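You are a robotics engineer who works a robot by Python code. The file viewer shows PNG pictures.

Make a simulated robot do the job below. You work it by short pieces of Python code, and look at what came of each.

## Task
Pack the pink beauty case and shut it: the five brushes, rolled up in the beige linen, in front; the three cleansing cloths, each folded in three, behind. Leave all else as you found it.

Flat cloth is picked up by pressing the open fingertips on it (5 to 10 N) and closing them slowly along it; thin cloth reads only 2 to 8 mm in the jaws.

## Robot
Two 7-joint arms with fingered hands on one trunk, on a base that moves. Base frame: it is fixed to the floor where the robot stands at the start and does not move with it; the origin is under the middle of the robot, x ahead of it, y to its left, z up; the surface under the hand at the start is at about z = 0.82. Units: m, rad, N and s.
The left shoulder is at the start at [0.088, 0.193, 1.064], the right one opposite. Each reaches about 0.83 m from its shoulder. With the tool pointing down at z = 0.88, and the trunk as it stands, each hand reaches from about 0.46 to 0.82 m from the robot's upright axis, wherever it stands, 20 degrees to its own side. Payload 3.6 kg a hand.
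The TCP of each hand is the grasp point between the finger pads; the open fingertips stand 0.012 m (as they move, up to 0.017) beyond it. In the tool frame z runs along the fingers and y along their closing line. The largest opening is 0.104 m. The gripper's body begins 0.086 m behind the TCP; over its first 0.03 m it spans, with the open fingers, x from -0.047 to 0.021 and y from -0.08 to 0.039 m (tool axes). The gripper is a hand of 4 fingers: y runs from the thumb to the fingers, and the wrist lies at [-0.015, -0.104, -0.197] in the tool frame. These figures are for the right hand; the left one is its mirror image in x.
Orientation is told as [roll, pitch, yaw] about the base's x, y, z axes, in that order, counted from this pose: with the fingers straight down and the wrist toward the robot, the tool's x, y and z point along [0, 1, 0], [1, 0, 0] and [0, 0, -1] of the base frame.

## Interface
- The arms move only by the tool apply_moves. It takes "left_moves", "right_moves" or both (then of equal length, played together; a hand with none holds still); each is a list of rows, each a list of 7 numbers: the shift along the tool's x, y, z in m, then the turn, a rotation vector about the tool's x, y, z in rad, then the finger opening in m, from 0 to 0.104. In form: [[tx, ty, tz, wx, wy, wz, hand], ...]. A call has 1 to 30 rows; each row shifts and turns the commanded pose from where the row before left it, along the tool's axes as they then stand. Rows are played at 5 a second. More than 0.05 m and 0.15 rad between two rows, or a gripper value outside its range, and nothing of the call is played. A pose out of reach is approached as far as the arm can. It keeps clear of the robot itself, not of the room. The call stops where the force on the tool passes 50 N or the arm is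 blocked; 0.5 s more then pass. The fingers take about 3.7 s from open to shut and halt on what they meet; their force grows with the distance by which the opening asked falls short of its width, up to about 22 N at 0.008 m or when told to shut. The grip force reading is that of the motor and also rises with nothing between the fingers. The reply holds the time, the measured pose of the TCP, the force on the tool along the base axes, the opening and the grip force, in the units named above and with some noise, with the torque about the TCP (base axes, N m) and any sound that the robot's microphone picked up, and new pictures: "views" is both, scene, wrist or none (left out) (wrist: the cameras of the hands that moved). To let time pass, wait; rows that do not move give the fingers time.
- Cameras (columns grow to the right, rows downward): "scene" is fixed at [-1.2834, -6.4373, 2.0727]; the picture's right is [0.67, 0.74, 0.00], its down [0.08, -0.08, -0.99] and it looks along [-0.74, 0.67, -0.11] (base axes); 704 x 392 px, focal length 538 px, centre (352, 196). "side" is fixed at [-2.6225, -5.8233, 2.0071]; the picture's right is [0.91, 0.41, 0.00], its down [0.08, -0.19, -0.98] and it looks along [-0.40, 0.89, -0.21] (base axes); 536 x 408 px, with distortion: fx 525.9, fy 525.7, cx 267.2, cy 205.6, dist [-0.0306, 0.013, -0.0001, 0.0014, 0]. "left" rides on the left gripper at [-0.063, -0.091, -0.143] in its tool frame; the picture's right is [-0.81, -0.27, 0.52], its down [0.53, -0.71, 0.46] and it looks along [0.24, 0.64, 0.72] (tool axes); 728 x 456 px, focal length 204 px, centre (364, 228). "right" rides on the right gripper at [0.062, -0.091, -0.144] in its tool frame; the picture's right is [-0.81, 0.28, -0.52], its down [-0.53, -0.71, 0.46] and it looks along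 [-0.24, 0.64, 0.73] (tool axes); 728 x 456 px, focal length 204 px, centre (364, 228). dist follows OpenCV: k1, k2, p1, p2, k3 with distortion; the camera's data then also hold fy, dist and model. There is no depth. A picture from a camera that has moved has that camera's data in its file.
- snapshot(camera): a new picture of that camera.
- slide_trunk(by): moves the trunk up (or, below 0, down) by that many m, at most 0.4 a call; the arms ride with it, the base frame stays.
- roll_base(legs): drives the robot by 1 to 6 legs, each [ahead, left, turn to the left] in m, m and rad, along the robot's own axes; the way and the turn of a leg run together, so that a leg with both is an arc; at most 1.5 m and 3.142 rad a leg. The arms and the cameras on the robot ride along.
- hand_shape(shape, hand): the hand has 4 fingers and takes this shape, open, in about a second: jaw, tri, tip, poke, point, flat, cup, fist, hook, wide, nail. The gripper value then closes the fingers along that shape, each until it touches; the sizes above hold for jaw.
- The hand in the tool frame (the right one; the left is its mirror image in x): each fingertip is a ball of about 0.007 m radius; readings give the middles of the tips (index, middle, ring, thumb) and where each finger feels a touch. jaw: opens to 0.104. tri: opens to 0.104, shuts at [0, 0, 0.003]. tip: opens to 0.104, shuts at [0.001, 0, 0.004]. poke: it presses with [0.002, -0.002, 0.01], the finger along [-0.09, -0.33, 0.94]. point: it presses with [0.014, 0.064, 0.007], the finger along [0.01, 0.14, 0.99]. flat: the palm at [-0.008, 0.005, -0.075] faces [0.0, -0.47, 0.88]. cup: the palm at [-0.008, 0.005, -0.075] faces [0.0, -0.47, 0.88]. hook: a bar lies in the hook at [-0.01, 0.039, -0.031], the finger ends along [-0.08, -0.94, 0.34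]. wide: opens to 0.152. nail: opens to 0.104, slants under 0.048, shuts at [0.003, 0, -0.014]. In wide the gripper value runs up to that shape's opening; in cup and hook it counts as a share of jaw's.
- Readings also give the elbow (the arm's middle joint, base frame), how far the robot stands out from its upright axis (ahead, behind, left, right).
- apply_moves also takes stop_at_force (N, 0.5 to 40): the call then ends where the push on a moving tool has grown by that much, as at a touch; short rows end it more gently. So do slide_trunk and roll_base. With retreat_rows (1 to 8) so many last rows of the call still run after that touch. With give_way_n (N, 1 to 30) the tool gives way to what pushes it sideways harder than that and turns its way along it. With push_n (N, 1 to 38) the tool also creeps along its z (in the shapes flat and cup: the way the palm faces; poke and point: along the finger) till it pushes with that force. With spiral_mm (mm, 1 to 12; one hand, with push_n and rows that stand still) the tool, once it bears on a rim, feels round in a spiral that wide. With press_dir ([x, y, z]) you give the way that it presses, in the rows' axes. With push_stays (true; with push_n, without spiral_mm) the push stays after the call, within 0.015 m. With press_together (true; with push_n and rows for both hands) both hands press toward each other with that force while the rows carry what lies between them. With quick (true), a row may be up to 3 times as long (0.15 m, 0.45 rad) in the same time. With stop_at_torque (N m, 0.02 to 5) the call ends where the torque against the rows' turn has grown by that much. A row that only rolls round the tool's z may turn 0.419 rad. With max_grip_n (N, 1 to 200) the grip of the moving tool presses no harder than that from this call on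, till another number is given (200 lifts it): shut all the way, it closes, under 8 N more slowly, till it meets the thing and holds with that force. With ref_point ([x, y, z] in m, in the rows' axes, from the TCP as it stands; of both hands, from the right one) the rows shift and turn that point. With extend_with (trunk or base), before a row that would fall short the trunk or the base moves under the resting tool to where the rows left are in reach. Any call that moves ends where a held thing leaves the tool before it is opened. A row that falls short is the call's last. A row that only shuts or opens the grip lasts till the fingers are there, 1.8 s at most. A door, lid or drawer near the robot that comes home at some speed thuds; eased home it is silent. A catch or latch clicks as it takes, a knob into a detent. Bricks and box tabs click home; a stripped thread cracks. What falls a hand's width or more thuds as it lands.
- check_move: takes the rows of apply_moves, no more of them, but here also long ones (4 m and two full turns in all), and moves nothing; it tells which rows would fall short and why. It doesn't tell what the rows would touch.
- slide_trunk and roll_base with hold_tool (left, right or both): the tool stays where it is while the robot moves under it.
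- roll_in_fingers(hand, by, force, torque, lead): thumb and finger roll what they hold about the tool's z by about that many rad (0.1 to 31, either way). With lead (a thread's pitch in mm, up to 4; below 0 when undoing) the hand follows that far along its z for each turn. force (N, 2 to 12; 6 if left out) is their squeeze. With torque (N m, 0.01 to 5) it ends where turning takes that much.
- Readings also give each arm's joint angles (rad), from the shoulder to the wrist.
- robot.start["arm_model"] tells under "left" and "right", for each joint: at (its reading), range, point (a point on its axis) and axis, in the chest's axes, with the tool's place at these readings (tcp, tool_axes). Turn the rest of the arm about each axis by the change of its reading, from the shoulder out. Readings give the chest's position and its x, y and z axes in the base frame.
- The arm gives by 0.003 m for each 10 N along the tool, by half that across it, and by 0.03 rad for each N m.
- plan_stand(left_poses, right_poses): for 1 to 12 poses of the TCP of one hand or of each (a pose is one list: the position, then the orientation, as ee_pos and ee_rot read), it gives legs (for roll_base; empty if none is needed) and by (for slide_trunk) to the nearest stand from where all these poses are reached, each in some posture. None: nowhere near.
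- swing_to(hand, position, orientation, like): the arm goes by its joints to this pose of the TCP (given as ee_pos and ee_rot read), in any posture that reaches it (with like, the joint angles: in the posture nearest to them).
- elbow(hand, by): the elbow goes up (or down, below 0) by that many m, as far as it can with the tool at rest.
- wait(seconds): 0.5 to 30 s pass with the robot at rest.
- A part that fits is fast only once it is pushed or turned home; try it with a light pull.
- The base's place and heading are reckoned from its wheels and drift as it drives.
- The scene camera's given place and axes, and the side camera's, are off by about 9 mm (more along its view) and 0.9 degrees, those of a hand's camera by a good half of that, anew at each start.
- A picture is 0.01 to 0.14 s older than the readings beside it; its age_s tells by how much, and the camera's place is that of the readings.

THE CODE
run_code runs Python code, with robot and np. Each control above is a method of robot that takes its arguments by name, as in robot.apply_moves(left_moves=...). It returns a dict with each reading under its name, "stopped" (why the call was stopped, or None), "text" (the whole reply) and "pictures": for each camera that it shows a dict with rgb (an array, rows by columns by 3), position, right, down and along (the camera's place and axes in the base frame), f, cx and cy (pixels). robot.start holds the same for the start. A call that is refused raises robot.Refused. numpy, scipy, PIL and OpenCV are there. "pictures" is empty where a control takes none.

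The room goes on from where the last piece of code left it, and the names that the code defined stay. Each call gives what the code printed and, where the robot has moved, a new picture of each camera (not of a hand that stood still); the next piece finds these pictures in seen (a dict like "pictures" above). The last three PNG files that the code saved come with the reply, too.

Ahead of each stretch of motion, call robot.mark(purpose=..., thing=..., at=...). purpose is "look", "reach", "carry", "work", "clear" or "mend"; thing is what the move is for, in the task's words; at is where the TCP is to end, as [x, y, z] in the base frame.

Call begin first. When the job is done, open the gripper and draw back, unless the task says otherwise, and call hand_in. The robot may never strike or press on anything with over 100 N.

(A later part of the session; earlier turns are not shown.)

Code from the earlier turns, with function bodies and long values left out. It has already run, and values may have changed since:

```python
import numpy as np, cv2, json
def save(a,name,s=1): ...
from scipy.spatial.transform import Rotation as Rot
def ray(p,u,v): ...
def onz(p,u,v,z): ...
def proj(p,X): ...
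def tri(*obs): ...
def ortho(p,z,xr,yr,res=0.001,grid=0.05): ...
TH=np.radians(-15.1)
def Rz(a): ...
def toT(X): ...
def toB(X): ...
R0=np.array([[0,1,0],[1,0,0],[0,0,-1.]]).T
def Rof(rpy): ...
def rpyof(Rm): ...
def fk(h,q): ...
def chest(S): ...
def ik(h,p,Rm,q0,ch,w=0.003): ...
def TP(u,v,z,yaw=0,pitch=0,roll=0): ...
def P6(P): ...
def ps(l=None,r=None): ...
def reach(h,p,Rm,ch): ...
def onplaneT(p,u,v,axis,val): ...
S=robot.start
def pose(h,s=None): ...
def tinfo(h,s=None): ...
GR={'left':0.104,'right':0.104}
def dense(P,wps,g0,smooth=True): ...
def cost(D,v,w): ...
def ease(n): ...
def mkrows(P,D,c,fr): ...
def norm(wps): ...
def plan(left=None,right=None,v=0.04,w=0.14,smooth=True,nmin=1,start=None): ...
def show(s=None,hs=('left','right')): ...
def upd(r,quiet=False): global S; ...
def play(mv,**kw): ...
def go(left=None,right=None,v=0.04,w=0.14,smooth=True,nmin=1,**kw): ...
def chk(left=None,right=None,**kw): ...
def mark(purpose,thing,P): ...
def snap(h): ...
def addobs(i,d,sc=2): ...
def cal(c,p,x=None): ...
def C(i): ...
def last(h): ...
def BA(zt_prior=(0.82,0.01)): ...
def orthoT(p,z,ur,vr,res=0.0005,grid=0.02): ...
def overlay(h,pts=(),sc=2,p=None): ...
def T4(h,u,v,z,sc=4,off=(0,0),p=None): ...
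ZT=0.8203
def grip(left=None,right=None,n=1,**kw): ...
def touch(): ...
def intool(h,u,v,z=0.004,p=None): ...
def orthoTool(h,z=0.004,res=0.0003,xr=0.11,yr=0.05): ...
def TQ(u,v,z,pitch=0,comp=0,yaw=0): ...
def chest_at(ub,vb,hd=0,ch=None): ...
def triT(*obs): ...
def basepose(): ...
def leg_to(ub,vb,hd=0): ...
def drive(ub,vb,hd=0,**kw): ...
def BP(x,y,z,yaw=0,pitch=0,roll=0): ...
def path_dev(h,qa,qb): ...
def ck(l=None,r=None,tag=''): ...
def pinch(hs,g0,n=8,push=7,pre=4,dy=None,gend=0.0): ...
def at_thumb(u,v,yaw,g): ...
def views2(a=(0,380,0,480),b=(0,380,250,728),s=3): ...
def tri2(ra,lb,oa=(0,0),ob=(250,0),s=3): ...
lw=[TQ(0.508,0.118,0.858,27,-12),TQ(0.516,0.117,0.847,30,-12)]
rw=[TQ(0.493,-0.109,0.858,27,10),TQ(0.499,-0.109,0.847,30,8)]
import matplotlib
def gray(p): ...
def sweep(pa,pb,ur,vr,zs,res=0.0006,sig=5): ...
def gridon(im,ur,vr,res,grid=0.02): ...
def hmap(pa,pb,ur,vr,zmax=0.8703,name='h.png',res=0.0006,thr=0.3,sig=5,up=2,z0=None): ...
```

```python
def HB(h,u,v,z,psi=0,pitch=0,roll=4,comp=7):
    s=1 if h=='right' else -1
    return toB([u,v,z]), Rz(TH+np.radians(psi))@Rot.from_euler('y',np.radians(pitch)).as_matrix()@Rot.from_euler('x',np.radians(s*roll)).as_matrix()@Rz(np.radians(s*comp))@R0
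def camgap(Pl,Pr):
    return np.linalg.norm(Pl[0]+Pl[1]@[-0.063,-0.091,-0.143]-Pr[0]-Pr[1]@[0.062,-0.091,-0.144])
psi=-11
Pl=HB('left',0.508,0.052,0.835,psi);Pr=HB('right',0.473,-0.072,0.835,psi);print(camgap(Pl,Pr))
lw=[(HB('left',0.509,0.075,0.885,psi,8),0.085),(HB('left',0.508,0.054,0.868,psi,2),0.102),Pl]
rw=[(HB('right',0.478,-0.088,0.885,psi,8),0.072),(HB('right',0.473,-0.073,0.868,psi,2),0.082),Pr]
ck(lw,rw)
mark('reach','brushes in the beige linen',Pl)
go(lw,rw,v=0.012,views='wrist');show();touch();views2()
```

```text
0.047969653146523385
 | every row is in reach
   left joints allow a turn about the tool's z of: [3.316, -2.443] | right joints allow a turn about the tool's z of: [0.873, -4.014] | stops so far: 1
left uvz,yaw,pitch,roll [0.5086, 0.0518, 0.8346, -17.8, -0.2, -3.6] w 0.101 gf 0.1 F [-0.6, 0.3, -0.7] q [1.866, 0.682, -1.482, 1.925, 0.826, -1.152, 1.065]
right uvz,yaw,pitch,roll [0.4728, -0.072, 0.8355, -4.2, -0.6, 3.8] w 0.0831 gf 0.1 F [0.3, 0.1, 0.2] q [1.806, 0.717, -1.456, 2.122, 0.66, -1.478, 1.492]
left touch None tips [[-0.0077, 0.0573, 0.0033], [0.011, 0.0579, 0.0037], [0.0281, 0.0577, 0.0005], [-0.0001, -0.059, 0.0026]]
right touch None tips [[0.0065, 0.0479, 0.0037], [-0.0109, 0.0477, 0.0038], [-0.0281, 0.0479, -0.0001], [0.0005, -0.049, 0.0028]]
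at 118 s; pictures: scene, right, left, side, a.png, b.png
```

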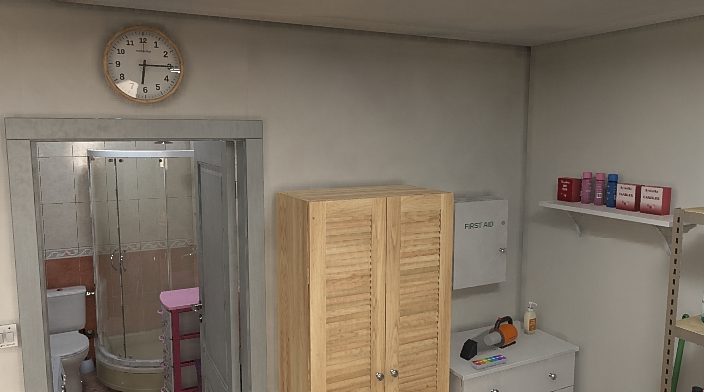

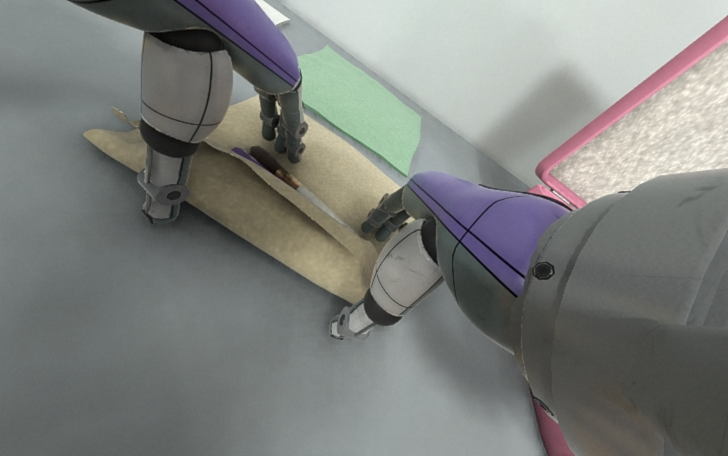

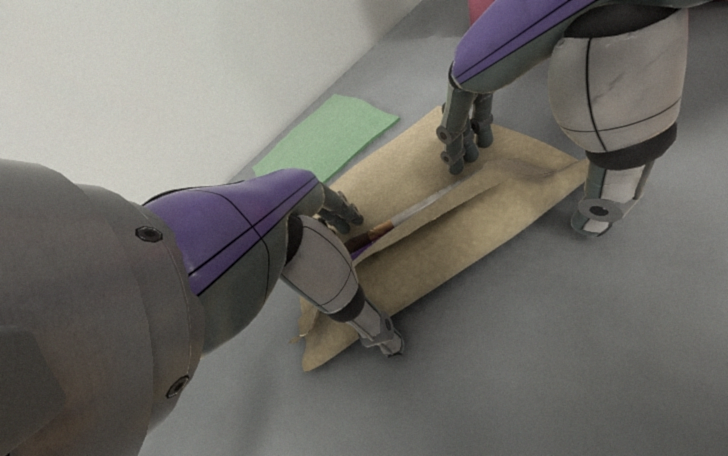

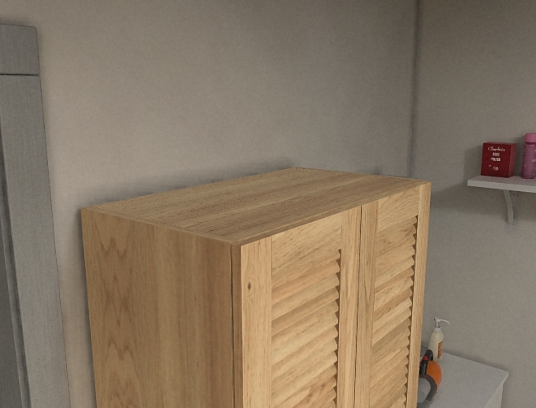

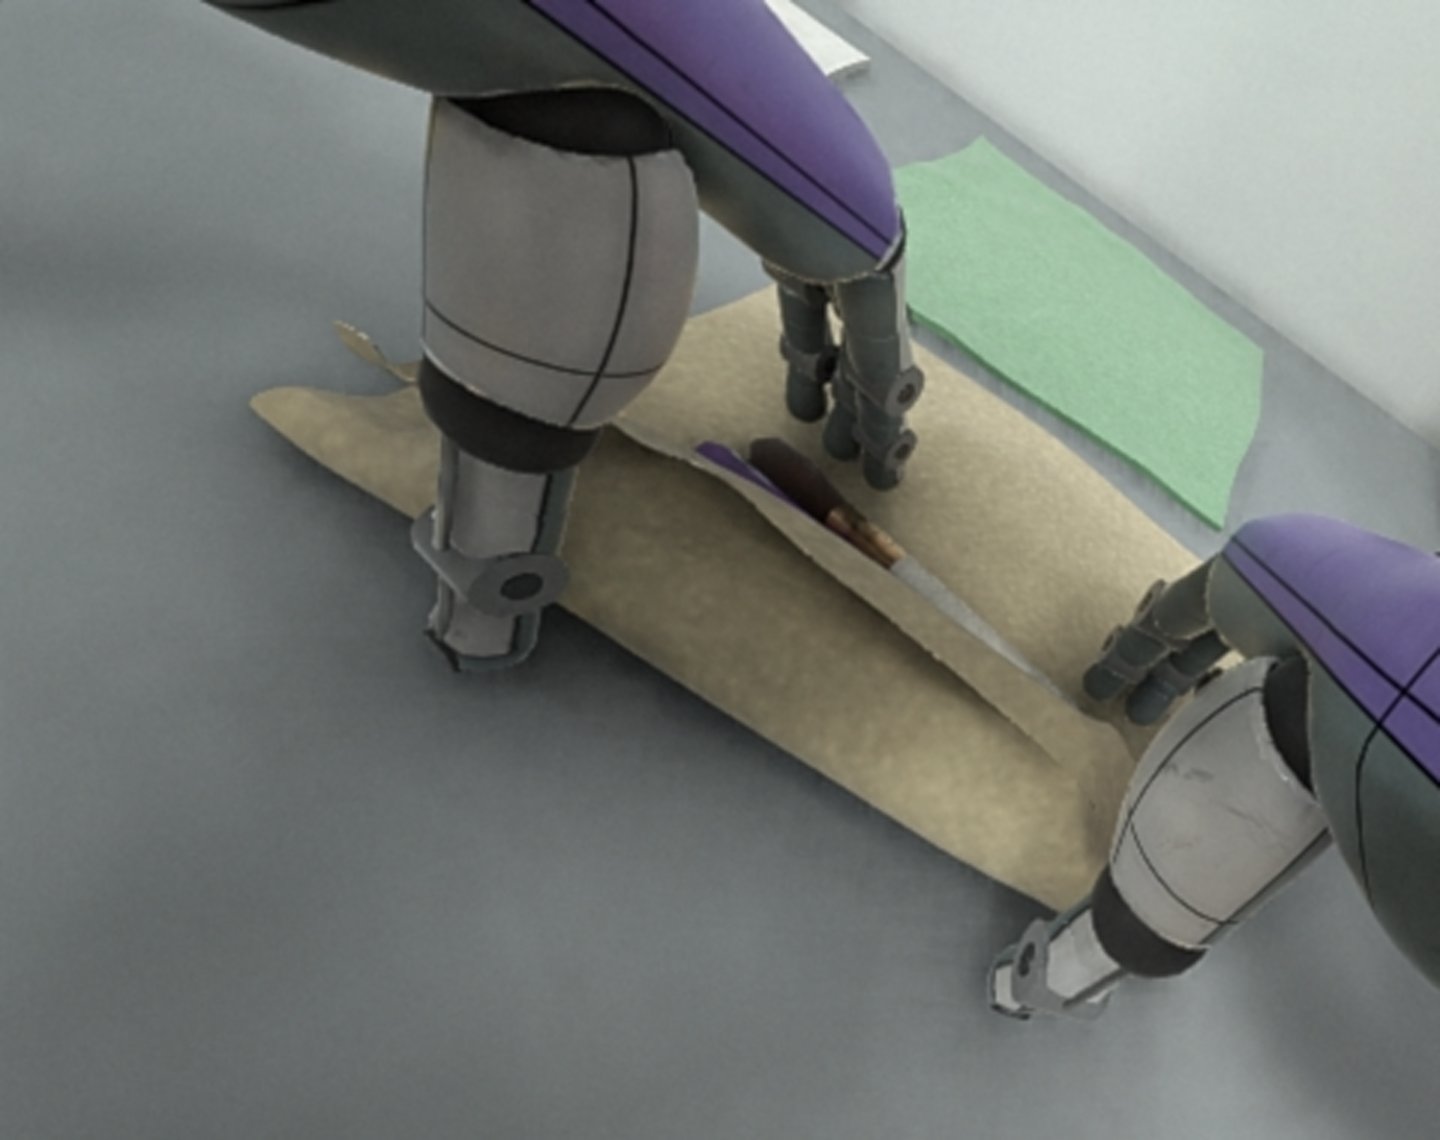

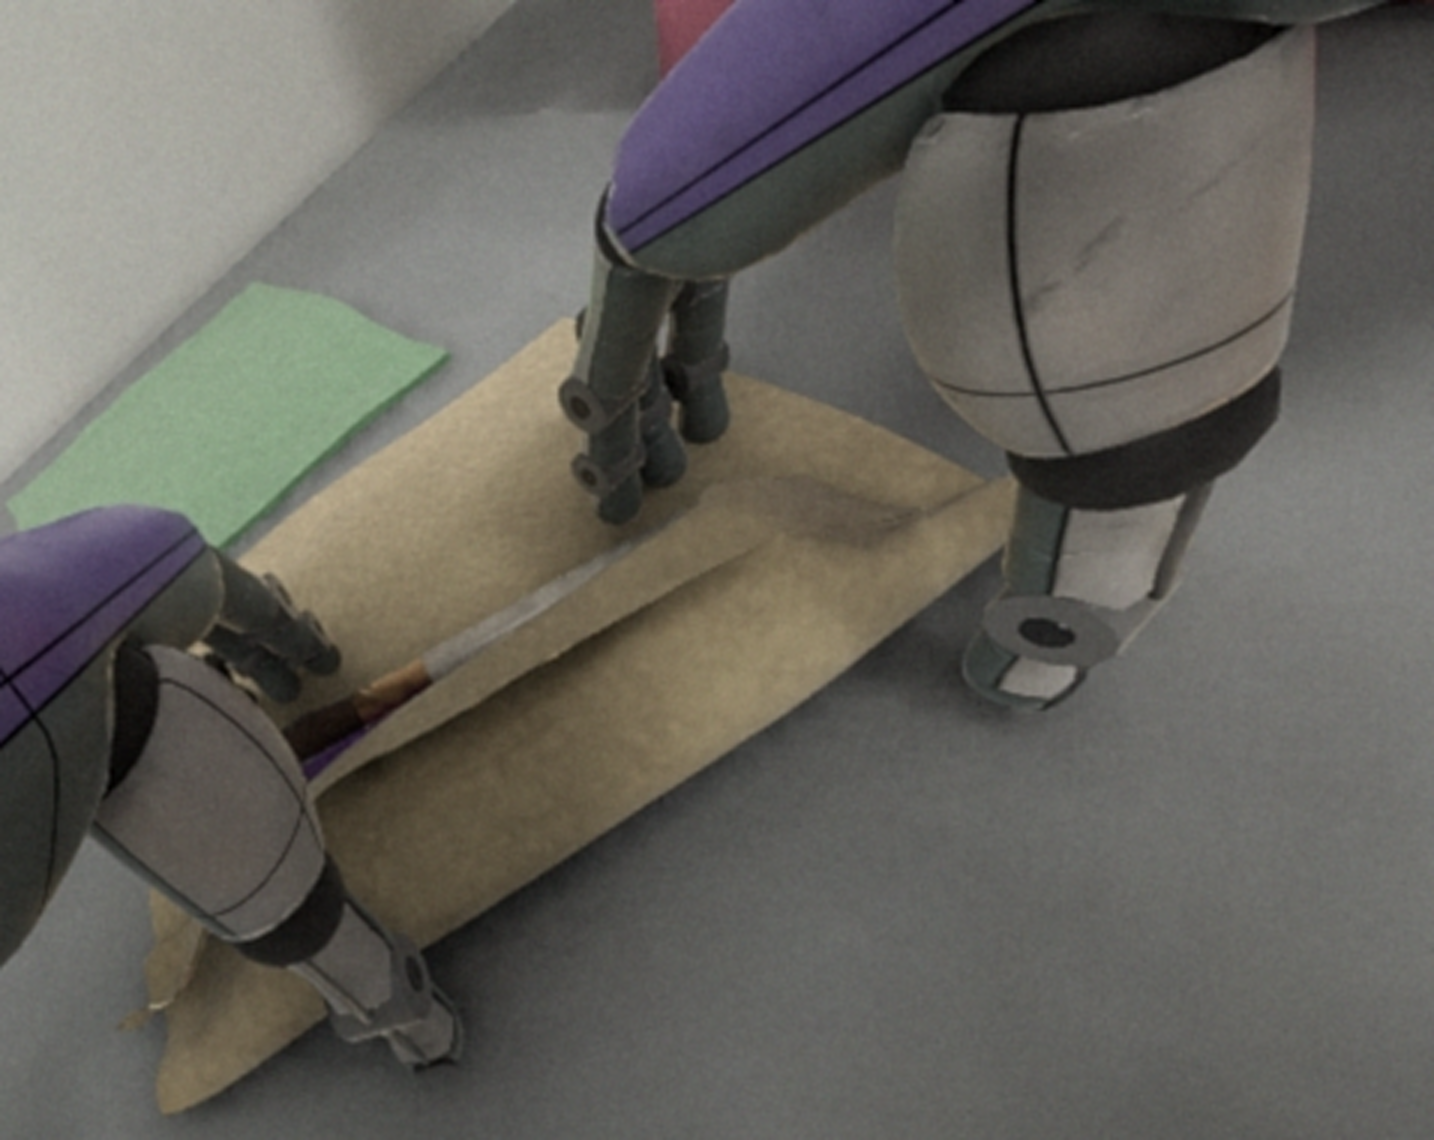

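```python
mark('work','brushes in the beige linen',HB('left',0.495,0.053,0.834))
lw=[(HB('left',0.494,0.054,0.8340,-9),0.036)];rw=[(HB('right',0.473,-0.069,0.8342,-9),0.036)]
go(lw,rw,nmin=16,max_grip_n=8,views='wrist');show();touch();views2()
```

```text
left_touch: [[-0.0051, 0.0381, 0.005], [0.0117, 0.0406, 0.0048], [0.023, 0.0363, 0.0038], [0.0009, -0.0359, 0.0036]] | left joints allow a turn about the tool's z of: [3.491, -2.094] | right joints allow a turn about the tool's z of: [1.745, -4.014] | stops so far: 1
left uvz,yaw,pitch,roll [0.4945, 0.0545, 0.8353, -16.3, -0.7, -4.2] w 0.0725 gf 7.9 F [-0.1, 0.8, 1.3] q [1.847, 0.71, -1.475, 1.995, 0.789, -1.183, 1.126]
right uvz,yaw,pitch,roll [0.4727, -0.0686, 0.8344, -2.1, -0.2, 4.0] w 0.0343 gf 0.1 F [0.1, 0.0, 0.2] q [1.805, 0.719, -1.452, 2.115, 0.674, -1.449, 1.457]
left touch [[-0.0051, 0.0381, 0.005], [0.0117, 0.0406, 0.0048], [0.023, 0.0363, 0.0038], [0.0009, -0.0359, 0.0036]] tips [[-0.006, 0.0426, 0.0037], [0.0112, 0.0465, 0.0039], [0.0279, 0.0378, -0.0009], [0.0, -0.0432, 0.0031]]
right touch None tips [[0.0054, 0.0246, 0.0036], [-0.0114, 0.0249, 0.0043], [-0.0277, 0.0258, -0.0003], [-0.0003, -0.0277, 0.0032]]
at 122 s; pictures: scene, right, left, side, a.png, b.png
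```

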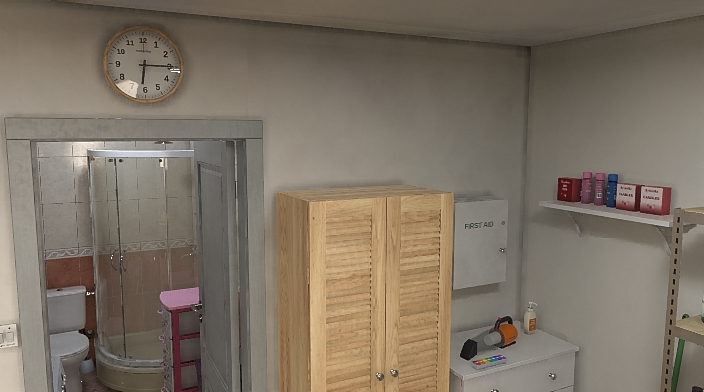

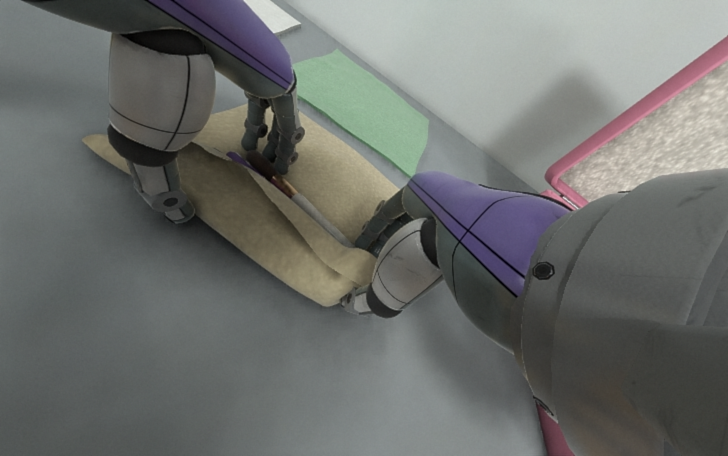

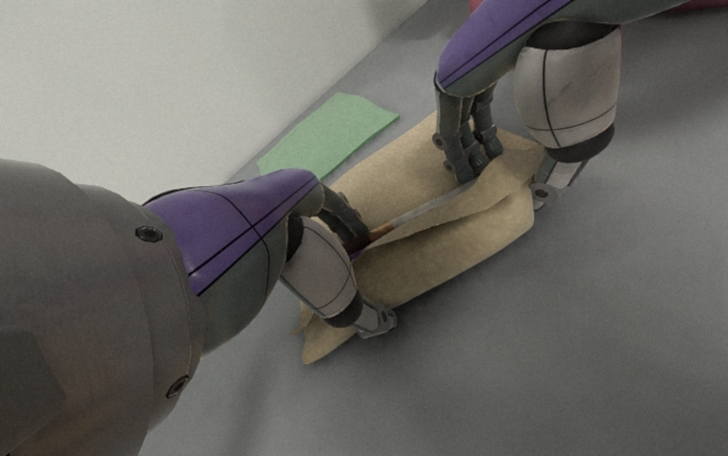

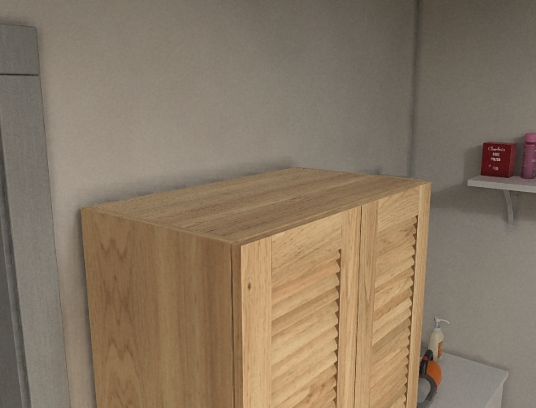

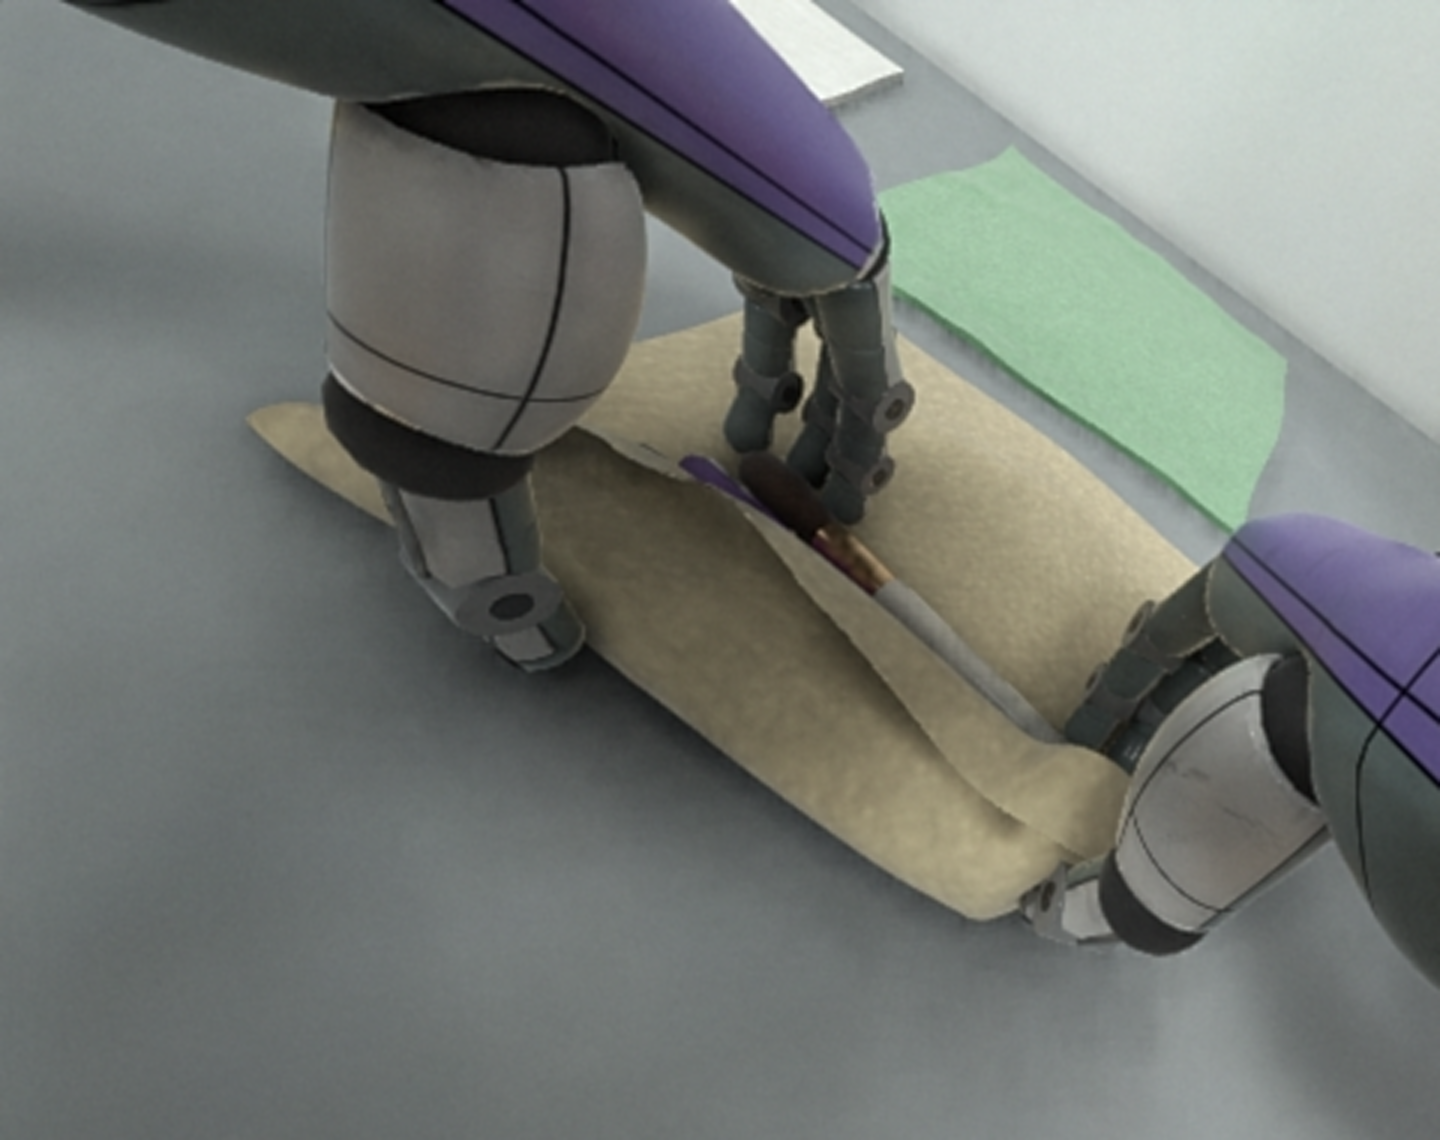

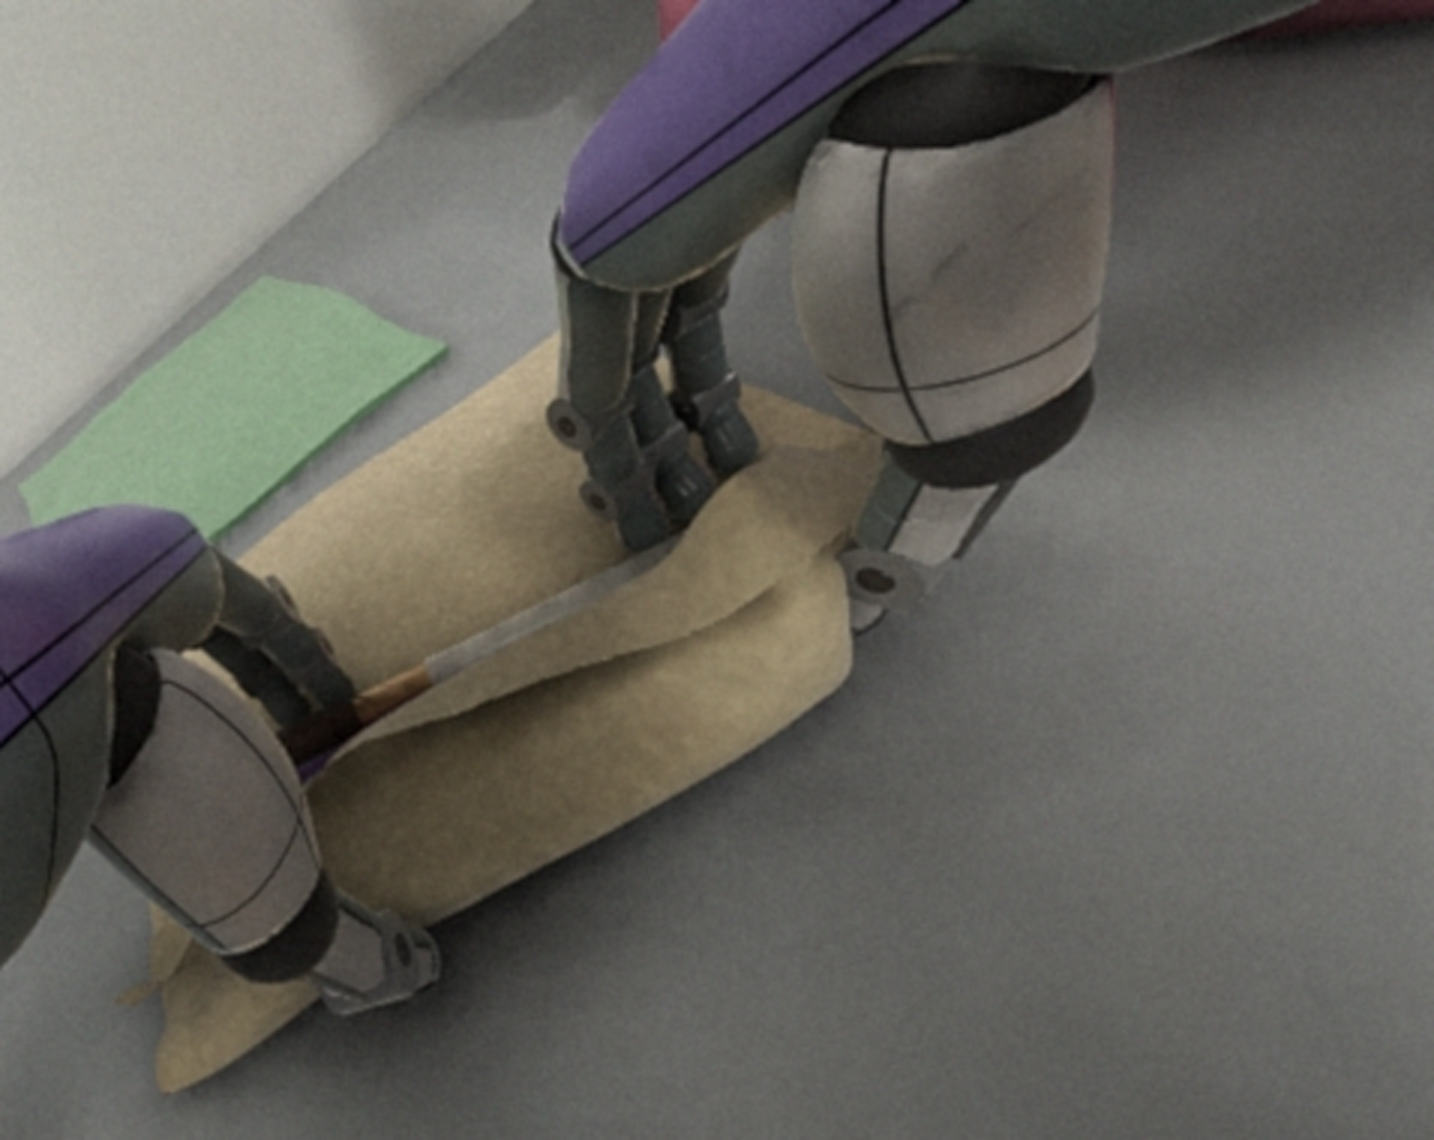

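```python
save(orthoT(last('right'),0.832,(0.42,0.66),(-0.15,0.16),0.0003,0.01),'a.png');save(orthoT(last('left'),0.832,(0.42,0.66),(-0.15,0.16),0.0003,0.01),'b.png')
def tipsT(h):
    P,Rm=pose(h);return toT(P+np.array(S[h+'_fingertips'])@Rm.T).round(4)
print(tipsT('left'));print(tipsT('right'))
print('black head bulge',tri2((985,915),(845,675)),'white head',tri2((750,465),(285,745)),'ferrule',tri2((880,592),(428,668)))
```

```text
[[0.5336 0.0365 0.8326]
 [0.5422 0.0519 0.8312]
 [0.5386 0.0707 0.8346]
 [0.453  0.0664 0.8317]]
[[ 0.4975 -0.0639  0.8313]
 [ 0.4972 -0.0806  0.8294]
 [ 0.4975 -0.0972  0.8328]
 [ 0.445  -0.0677  0.8311]]
black head bulge (array([ 0.434 , -0.056 ,  0.8263]), 0.0006) white head (array([0.5155, 0.0554, 0.8462]), 0.0013) ferrule (array([0.5046, 0.009 , 0.8392]), 0.0027)
at 122 s; pictures: a.png, b.png
```

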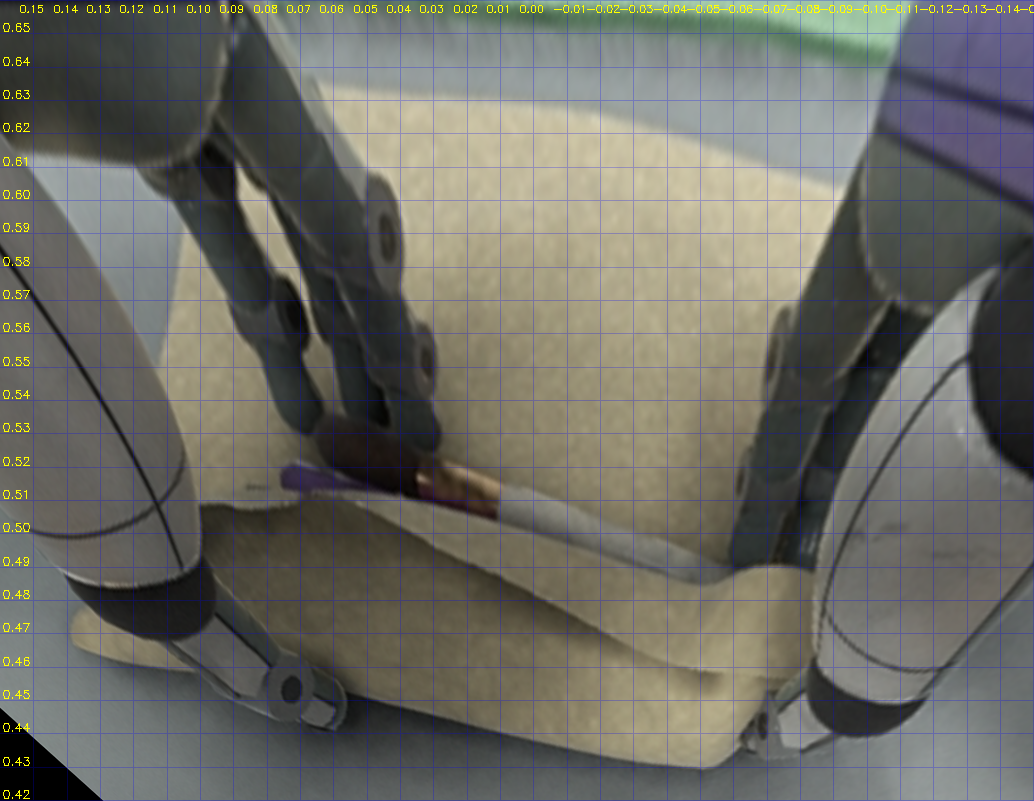

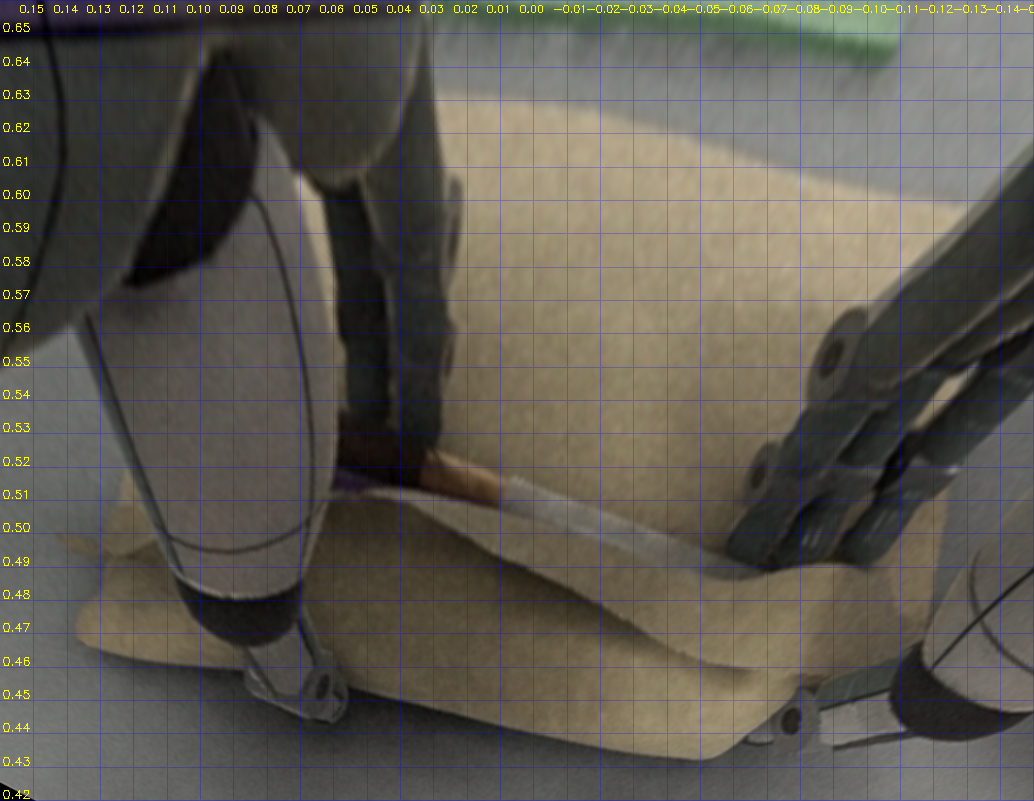

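```python
def pivot(h,piv,ang,psi,shift=(0,0,0),P=None):
    "turn the pose by ang (deg, + = rolling away) about the line through piv (table) along the bundle axis"
    P=P or pose(h);ax=toB(Rz(np.radians(psi))@[0,1,0]);Q=Rot.from_rotvec(ax*np.radians(ang)).as_matrix();c=toB(piv)
    return c+Q@(P[0]-c)+toB(shift),Q@P[1]
mark('work','brushes in the beige linen',HB('left',0.505,0.053,0.85))
grip(left=0.04,max_grip_n=2);show(hs=['left'])
GR['left']=0.04
lw=[pivot('left',(0.538,0.045,0.832),a,-14,(0,0,0.0005)) for a in(10,20,30)]
ck(lw)
go(lw,v=0.006,w=0.05,views='wrist');show(hs=['left']);touch()
snap('right');views2()
```

```text
left_touch: [[-0.0063, 0.0374, 0.005], [0.0112, 0.0404, 0.005], [0.0236, 0.0369, 0.0036], -] | left joints allow a turn about the tool's z of: [3.491, -2.094] | stops so far: 1
left uvz,yaw,pitch,roll [0.4946, 0.0545, 0.8349, -16.3, -0.6, -4.2] w 0.0725 gf 1.8 F [-0.2, 0.6, -0.1] q [1.847, 0.71, -1.475, 1.995, 0.789, -1.183, 1.127]
 | every row is in reach
   left_touch: [[-0.0054, 0.0346, 0.0087], [0.0115, 0.0346, 0.0068], -, -] | left joints allow a turn about the tool's z of: [1.396, -1.745] | stops so far: 1
left uvz,yaw,pitch,roll [0.5015, 0.0523, 0.8574, -16.4, 29.2, -5.3] w 0.0616 gf 1.8 F [-0.6, 0.2, 0.7] q [1.986, 0.454, -1.433, 1.459, 1.395, -1.475, 0.763]
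left touch [[-0.0054, 0.0346, 0.0087], [0.0115, 0.0346, 0.0068], None, None] tips [[-0.0059, 0.0371, 0.0044], [0.0112, 0.0414, 0.0043], [0.0274, 0.038, 0.0001], [0.0003, -0.0369, 0.0032]]
right touch None tips [[0.0054, 0.0246, 0.0036], [-0.0114, 0.0249, 0.0043], [-0.0277, 0.0258, -0.0003], [0.0005, -0.0261, 0.0024]]
at 131 s; pictures: scene, left, side, a.png, b.png
```

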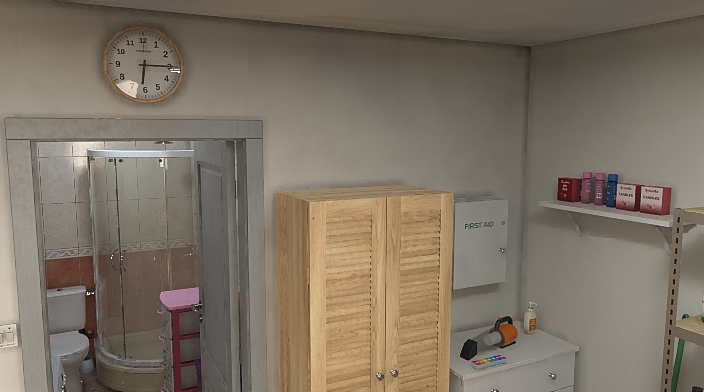

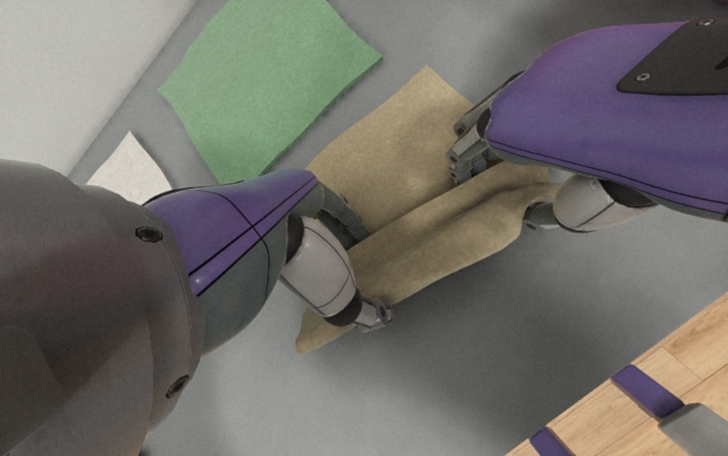

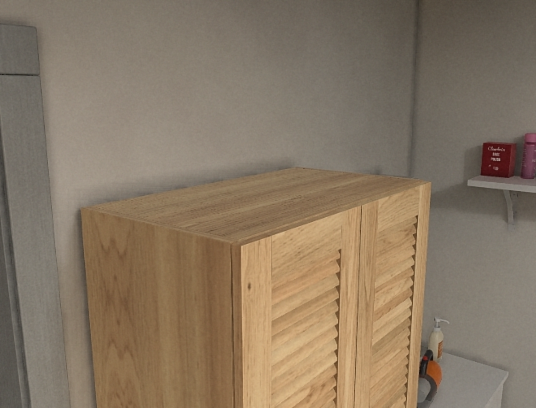

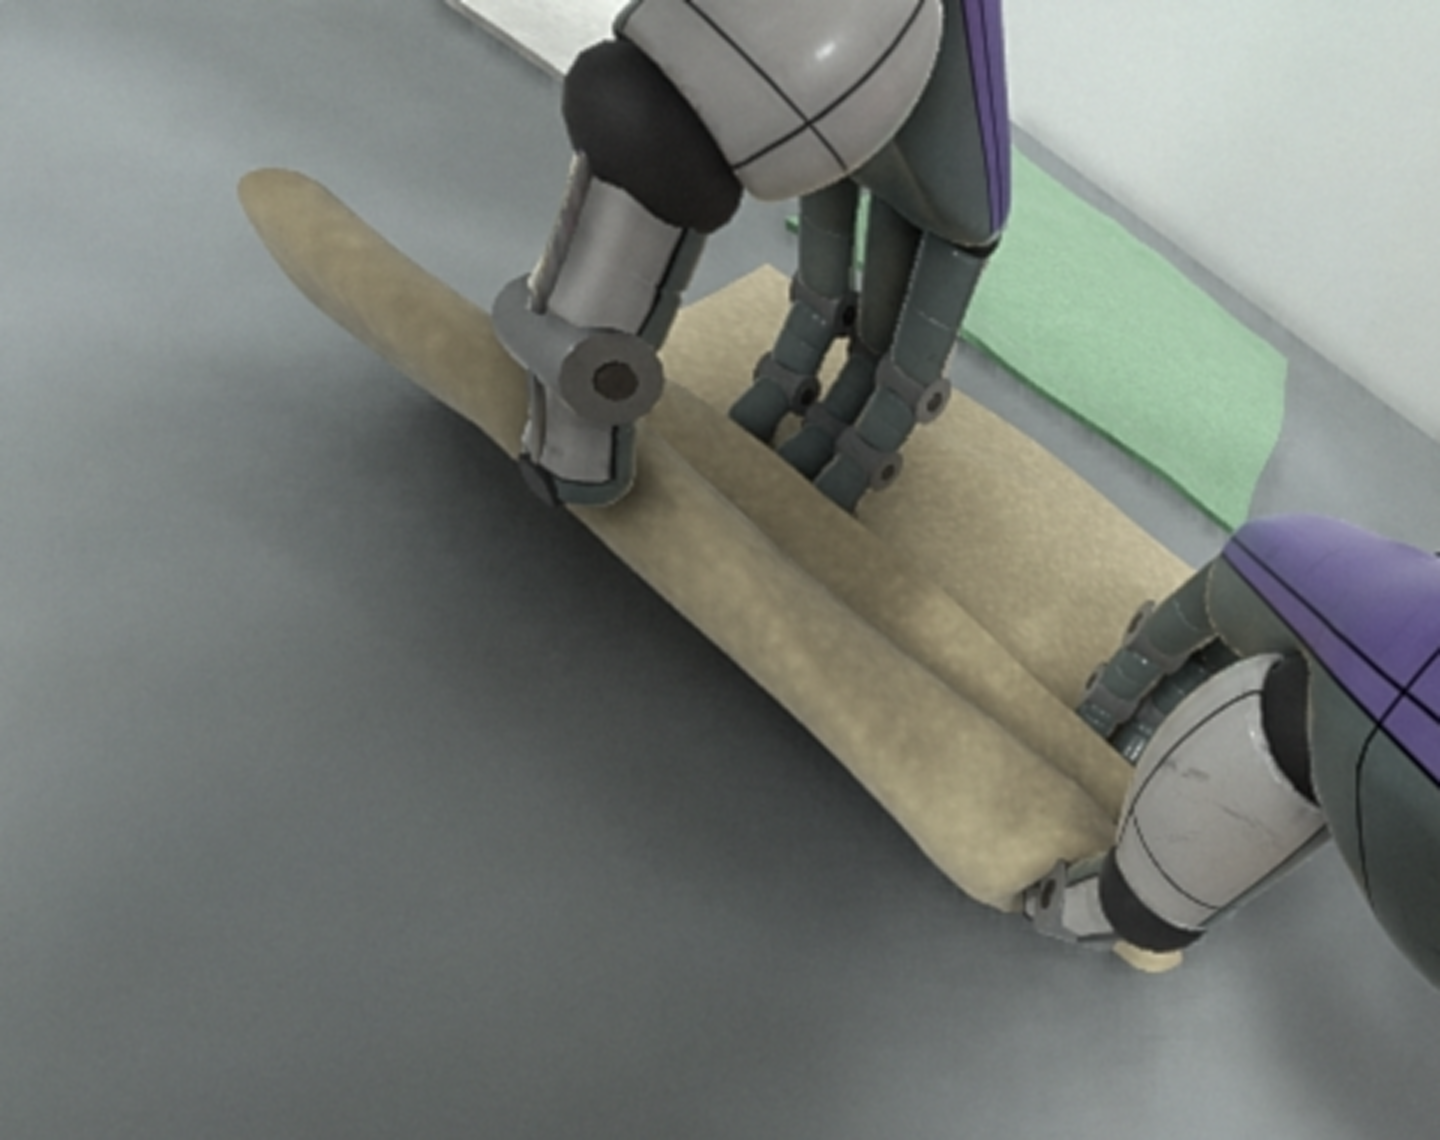

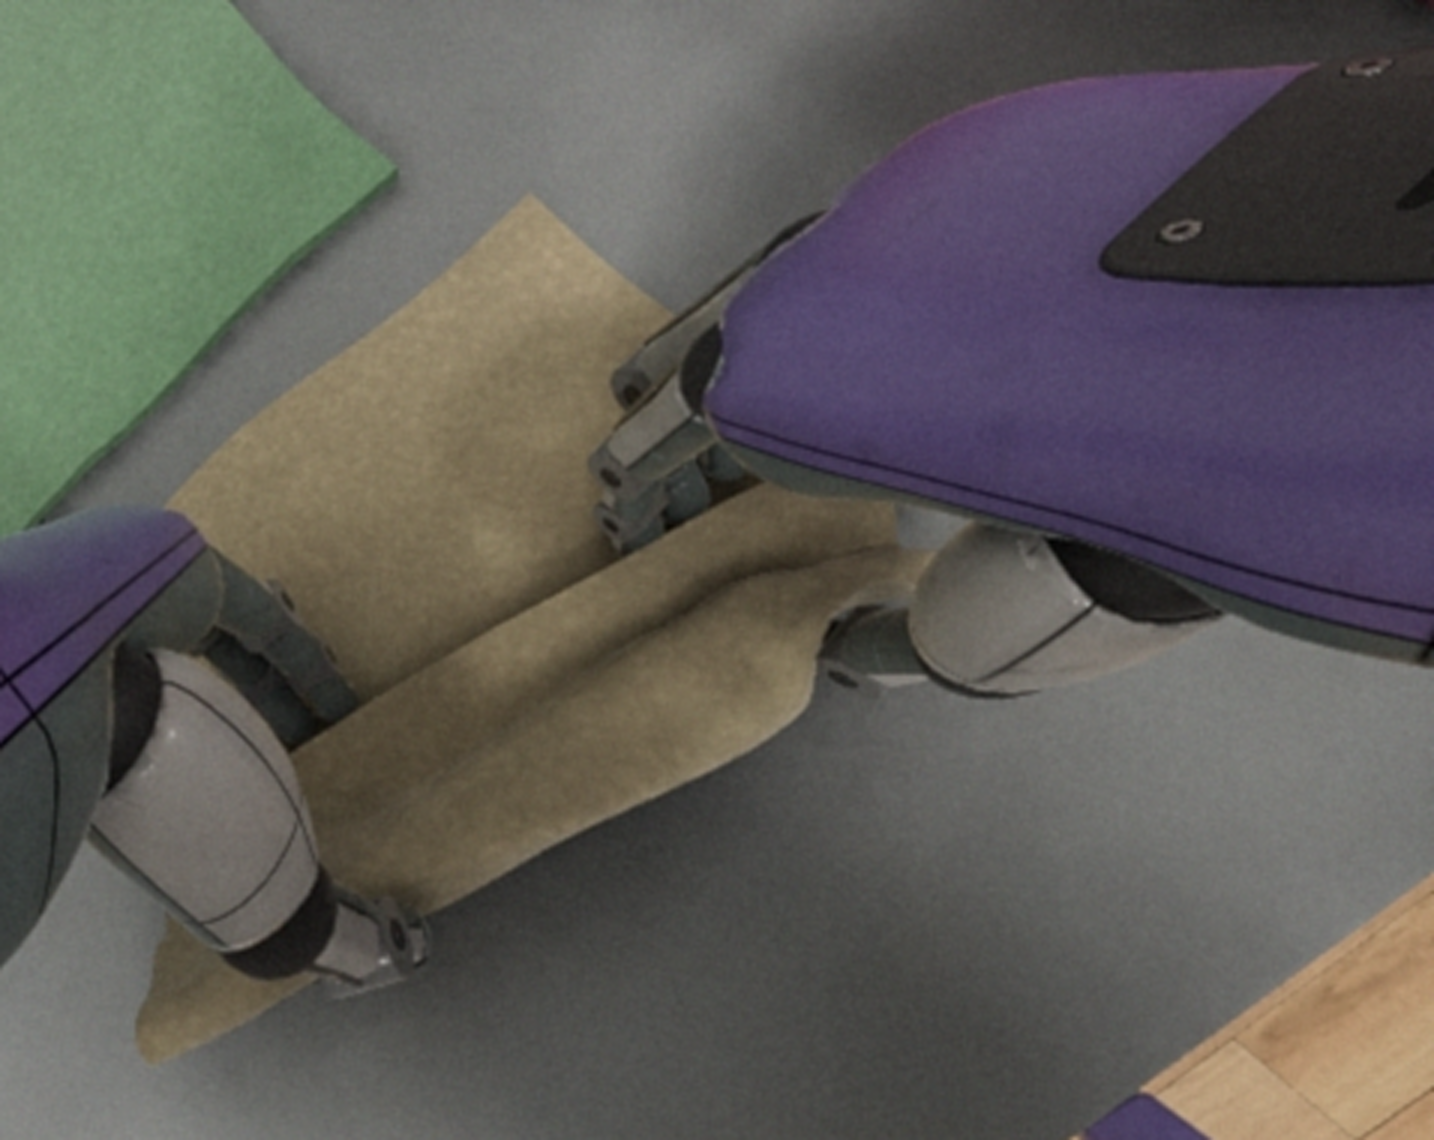

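```python
Z,Q=hmap(last('right'),last('left'),(0.41,0.58),(-0.15,0.16),zmax=0.8903)
print(tipsT('left'));print(tipsT('right'))
def profile(Z,Q,ur,vr,vs,res=0.0006,step=0.005,thr=0.3):
    us=np.arange(ur[0]+0.002,ur[1],step);print('u    ',' '.join('%3d'%round(u*1000) for u in us))
    for v in vs:
        j=int((vr[1]-v)/res);print('%+.2f'%v,' '.join(('%3d'%round((Z[int((ur[1]-u)/res),j]-ZT)*1000)) if Q[int((ur[1]-u)/res),j]>thr else '  .' for u in us))
profile(Z,Q,(0.41,0.58),(-0.15,0.16),[0.10,0.03,0.01,-0.01,-0.03,-0.05])
```

```text
[[0.529  0.0377 0.8359]
 [0.5367 0.0532 0.8325]
 [0.5398 0.0695 0.8365]
 [0.4691 0.0619 0.8726]]
[[ 0.4976 -0.0641  0.8307]
 [ 0.4972 -0.0808  0.8288]
 [ 0.4975 -0.0974  0.8323]
 [ 0.4467 -0.0672  0.8313]]
u     412 417 422 427 432 437 442 447 452 457 462 467 472 477 482 487 492 497 502 507 512 517 522 527 532 537 542 547 552 557 562 567 572 577
+0.10   3  44  46   .  65  67  -4  34  33   .   .  41  10  68  68  68  12  12   .   .  61  56  49  48   5   4   1  53   .  24   .   .   .  54
+0.03  13  29  30   .   6   .  53  28  29  29  29  29  43   .  60  55  55  56  15  15  19  19  19  19  19  63  69  60  57  16  53  34  32  29
+0.01  -4  -4  54  -3   .   .  25  25  26  26  38  38   .  27  26  25  25  14  15  17   .  11  54  43  43  23  -1  -2  -2  -2  -1  -1  -2  -4
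-0.01  -4  -4  44  63  24  23  23  23  24  33  33  31  53  54  20  19  15  14  16  18  19  18  18  19  20  -1  -2  -2  -1  -1  -1   0   0  -1
-0.03   0   .  66  17  18  19  19  20  69  29  29  27  22  21  18  18  15  15  16  17  16  15   .  50  -2  -2  -3  -3  -2  -2  -2  -1  -1  -1
-0.05  35  17  15  12  13  13  13  27  27  26  25  46  20  19  20  18  15  15  15  14  21  13  13  -2  -2  -2  -3  -3  -3  -2  -2  -2  -2   0
at 131 s; pictures: h.png
```

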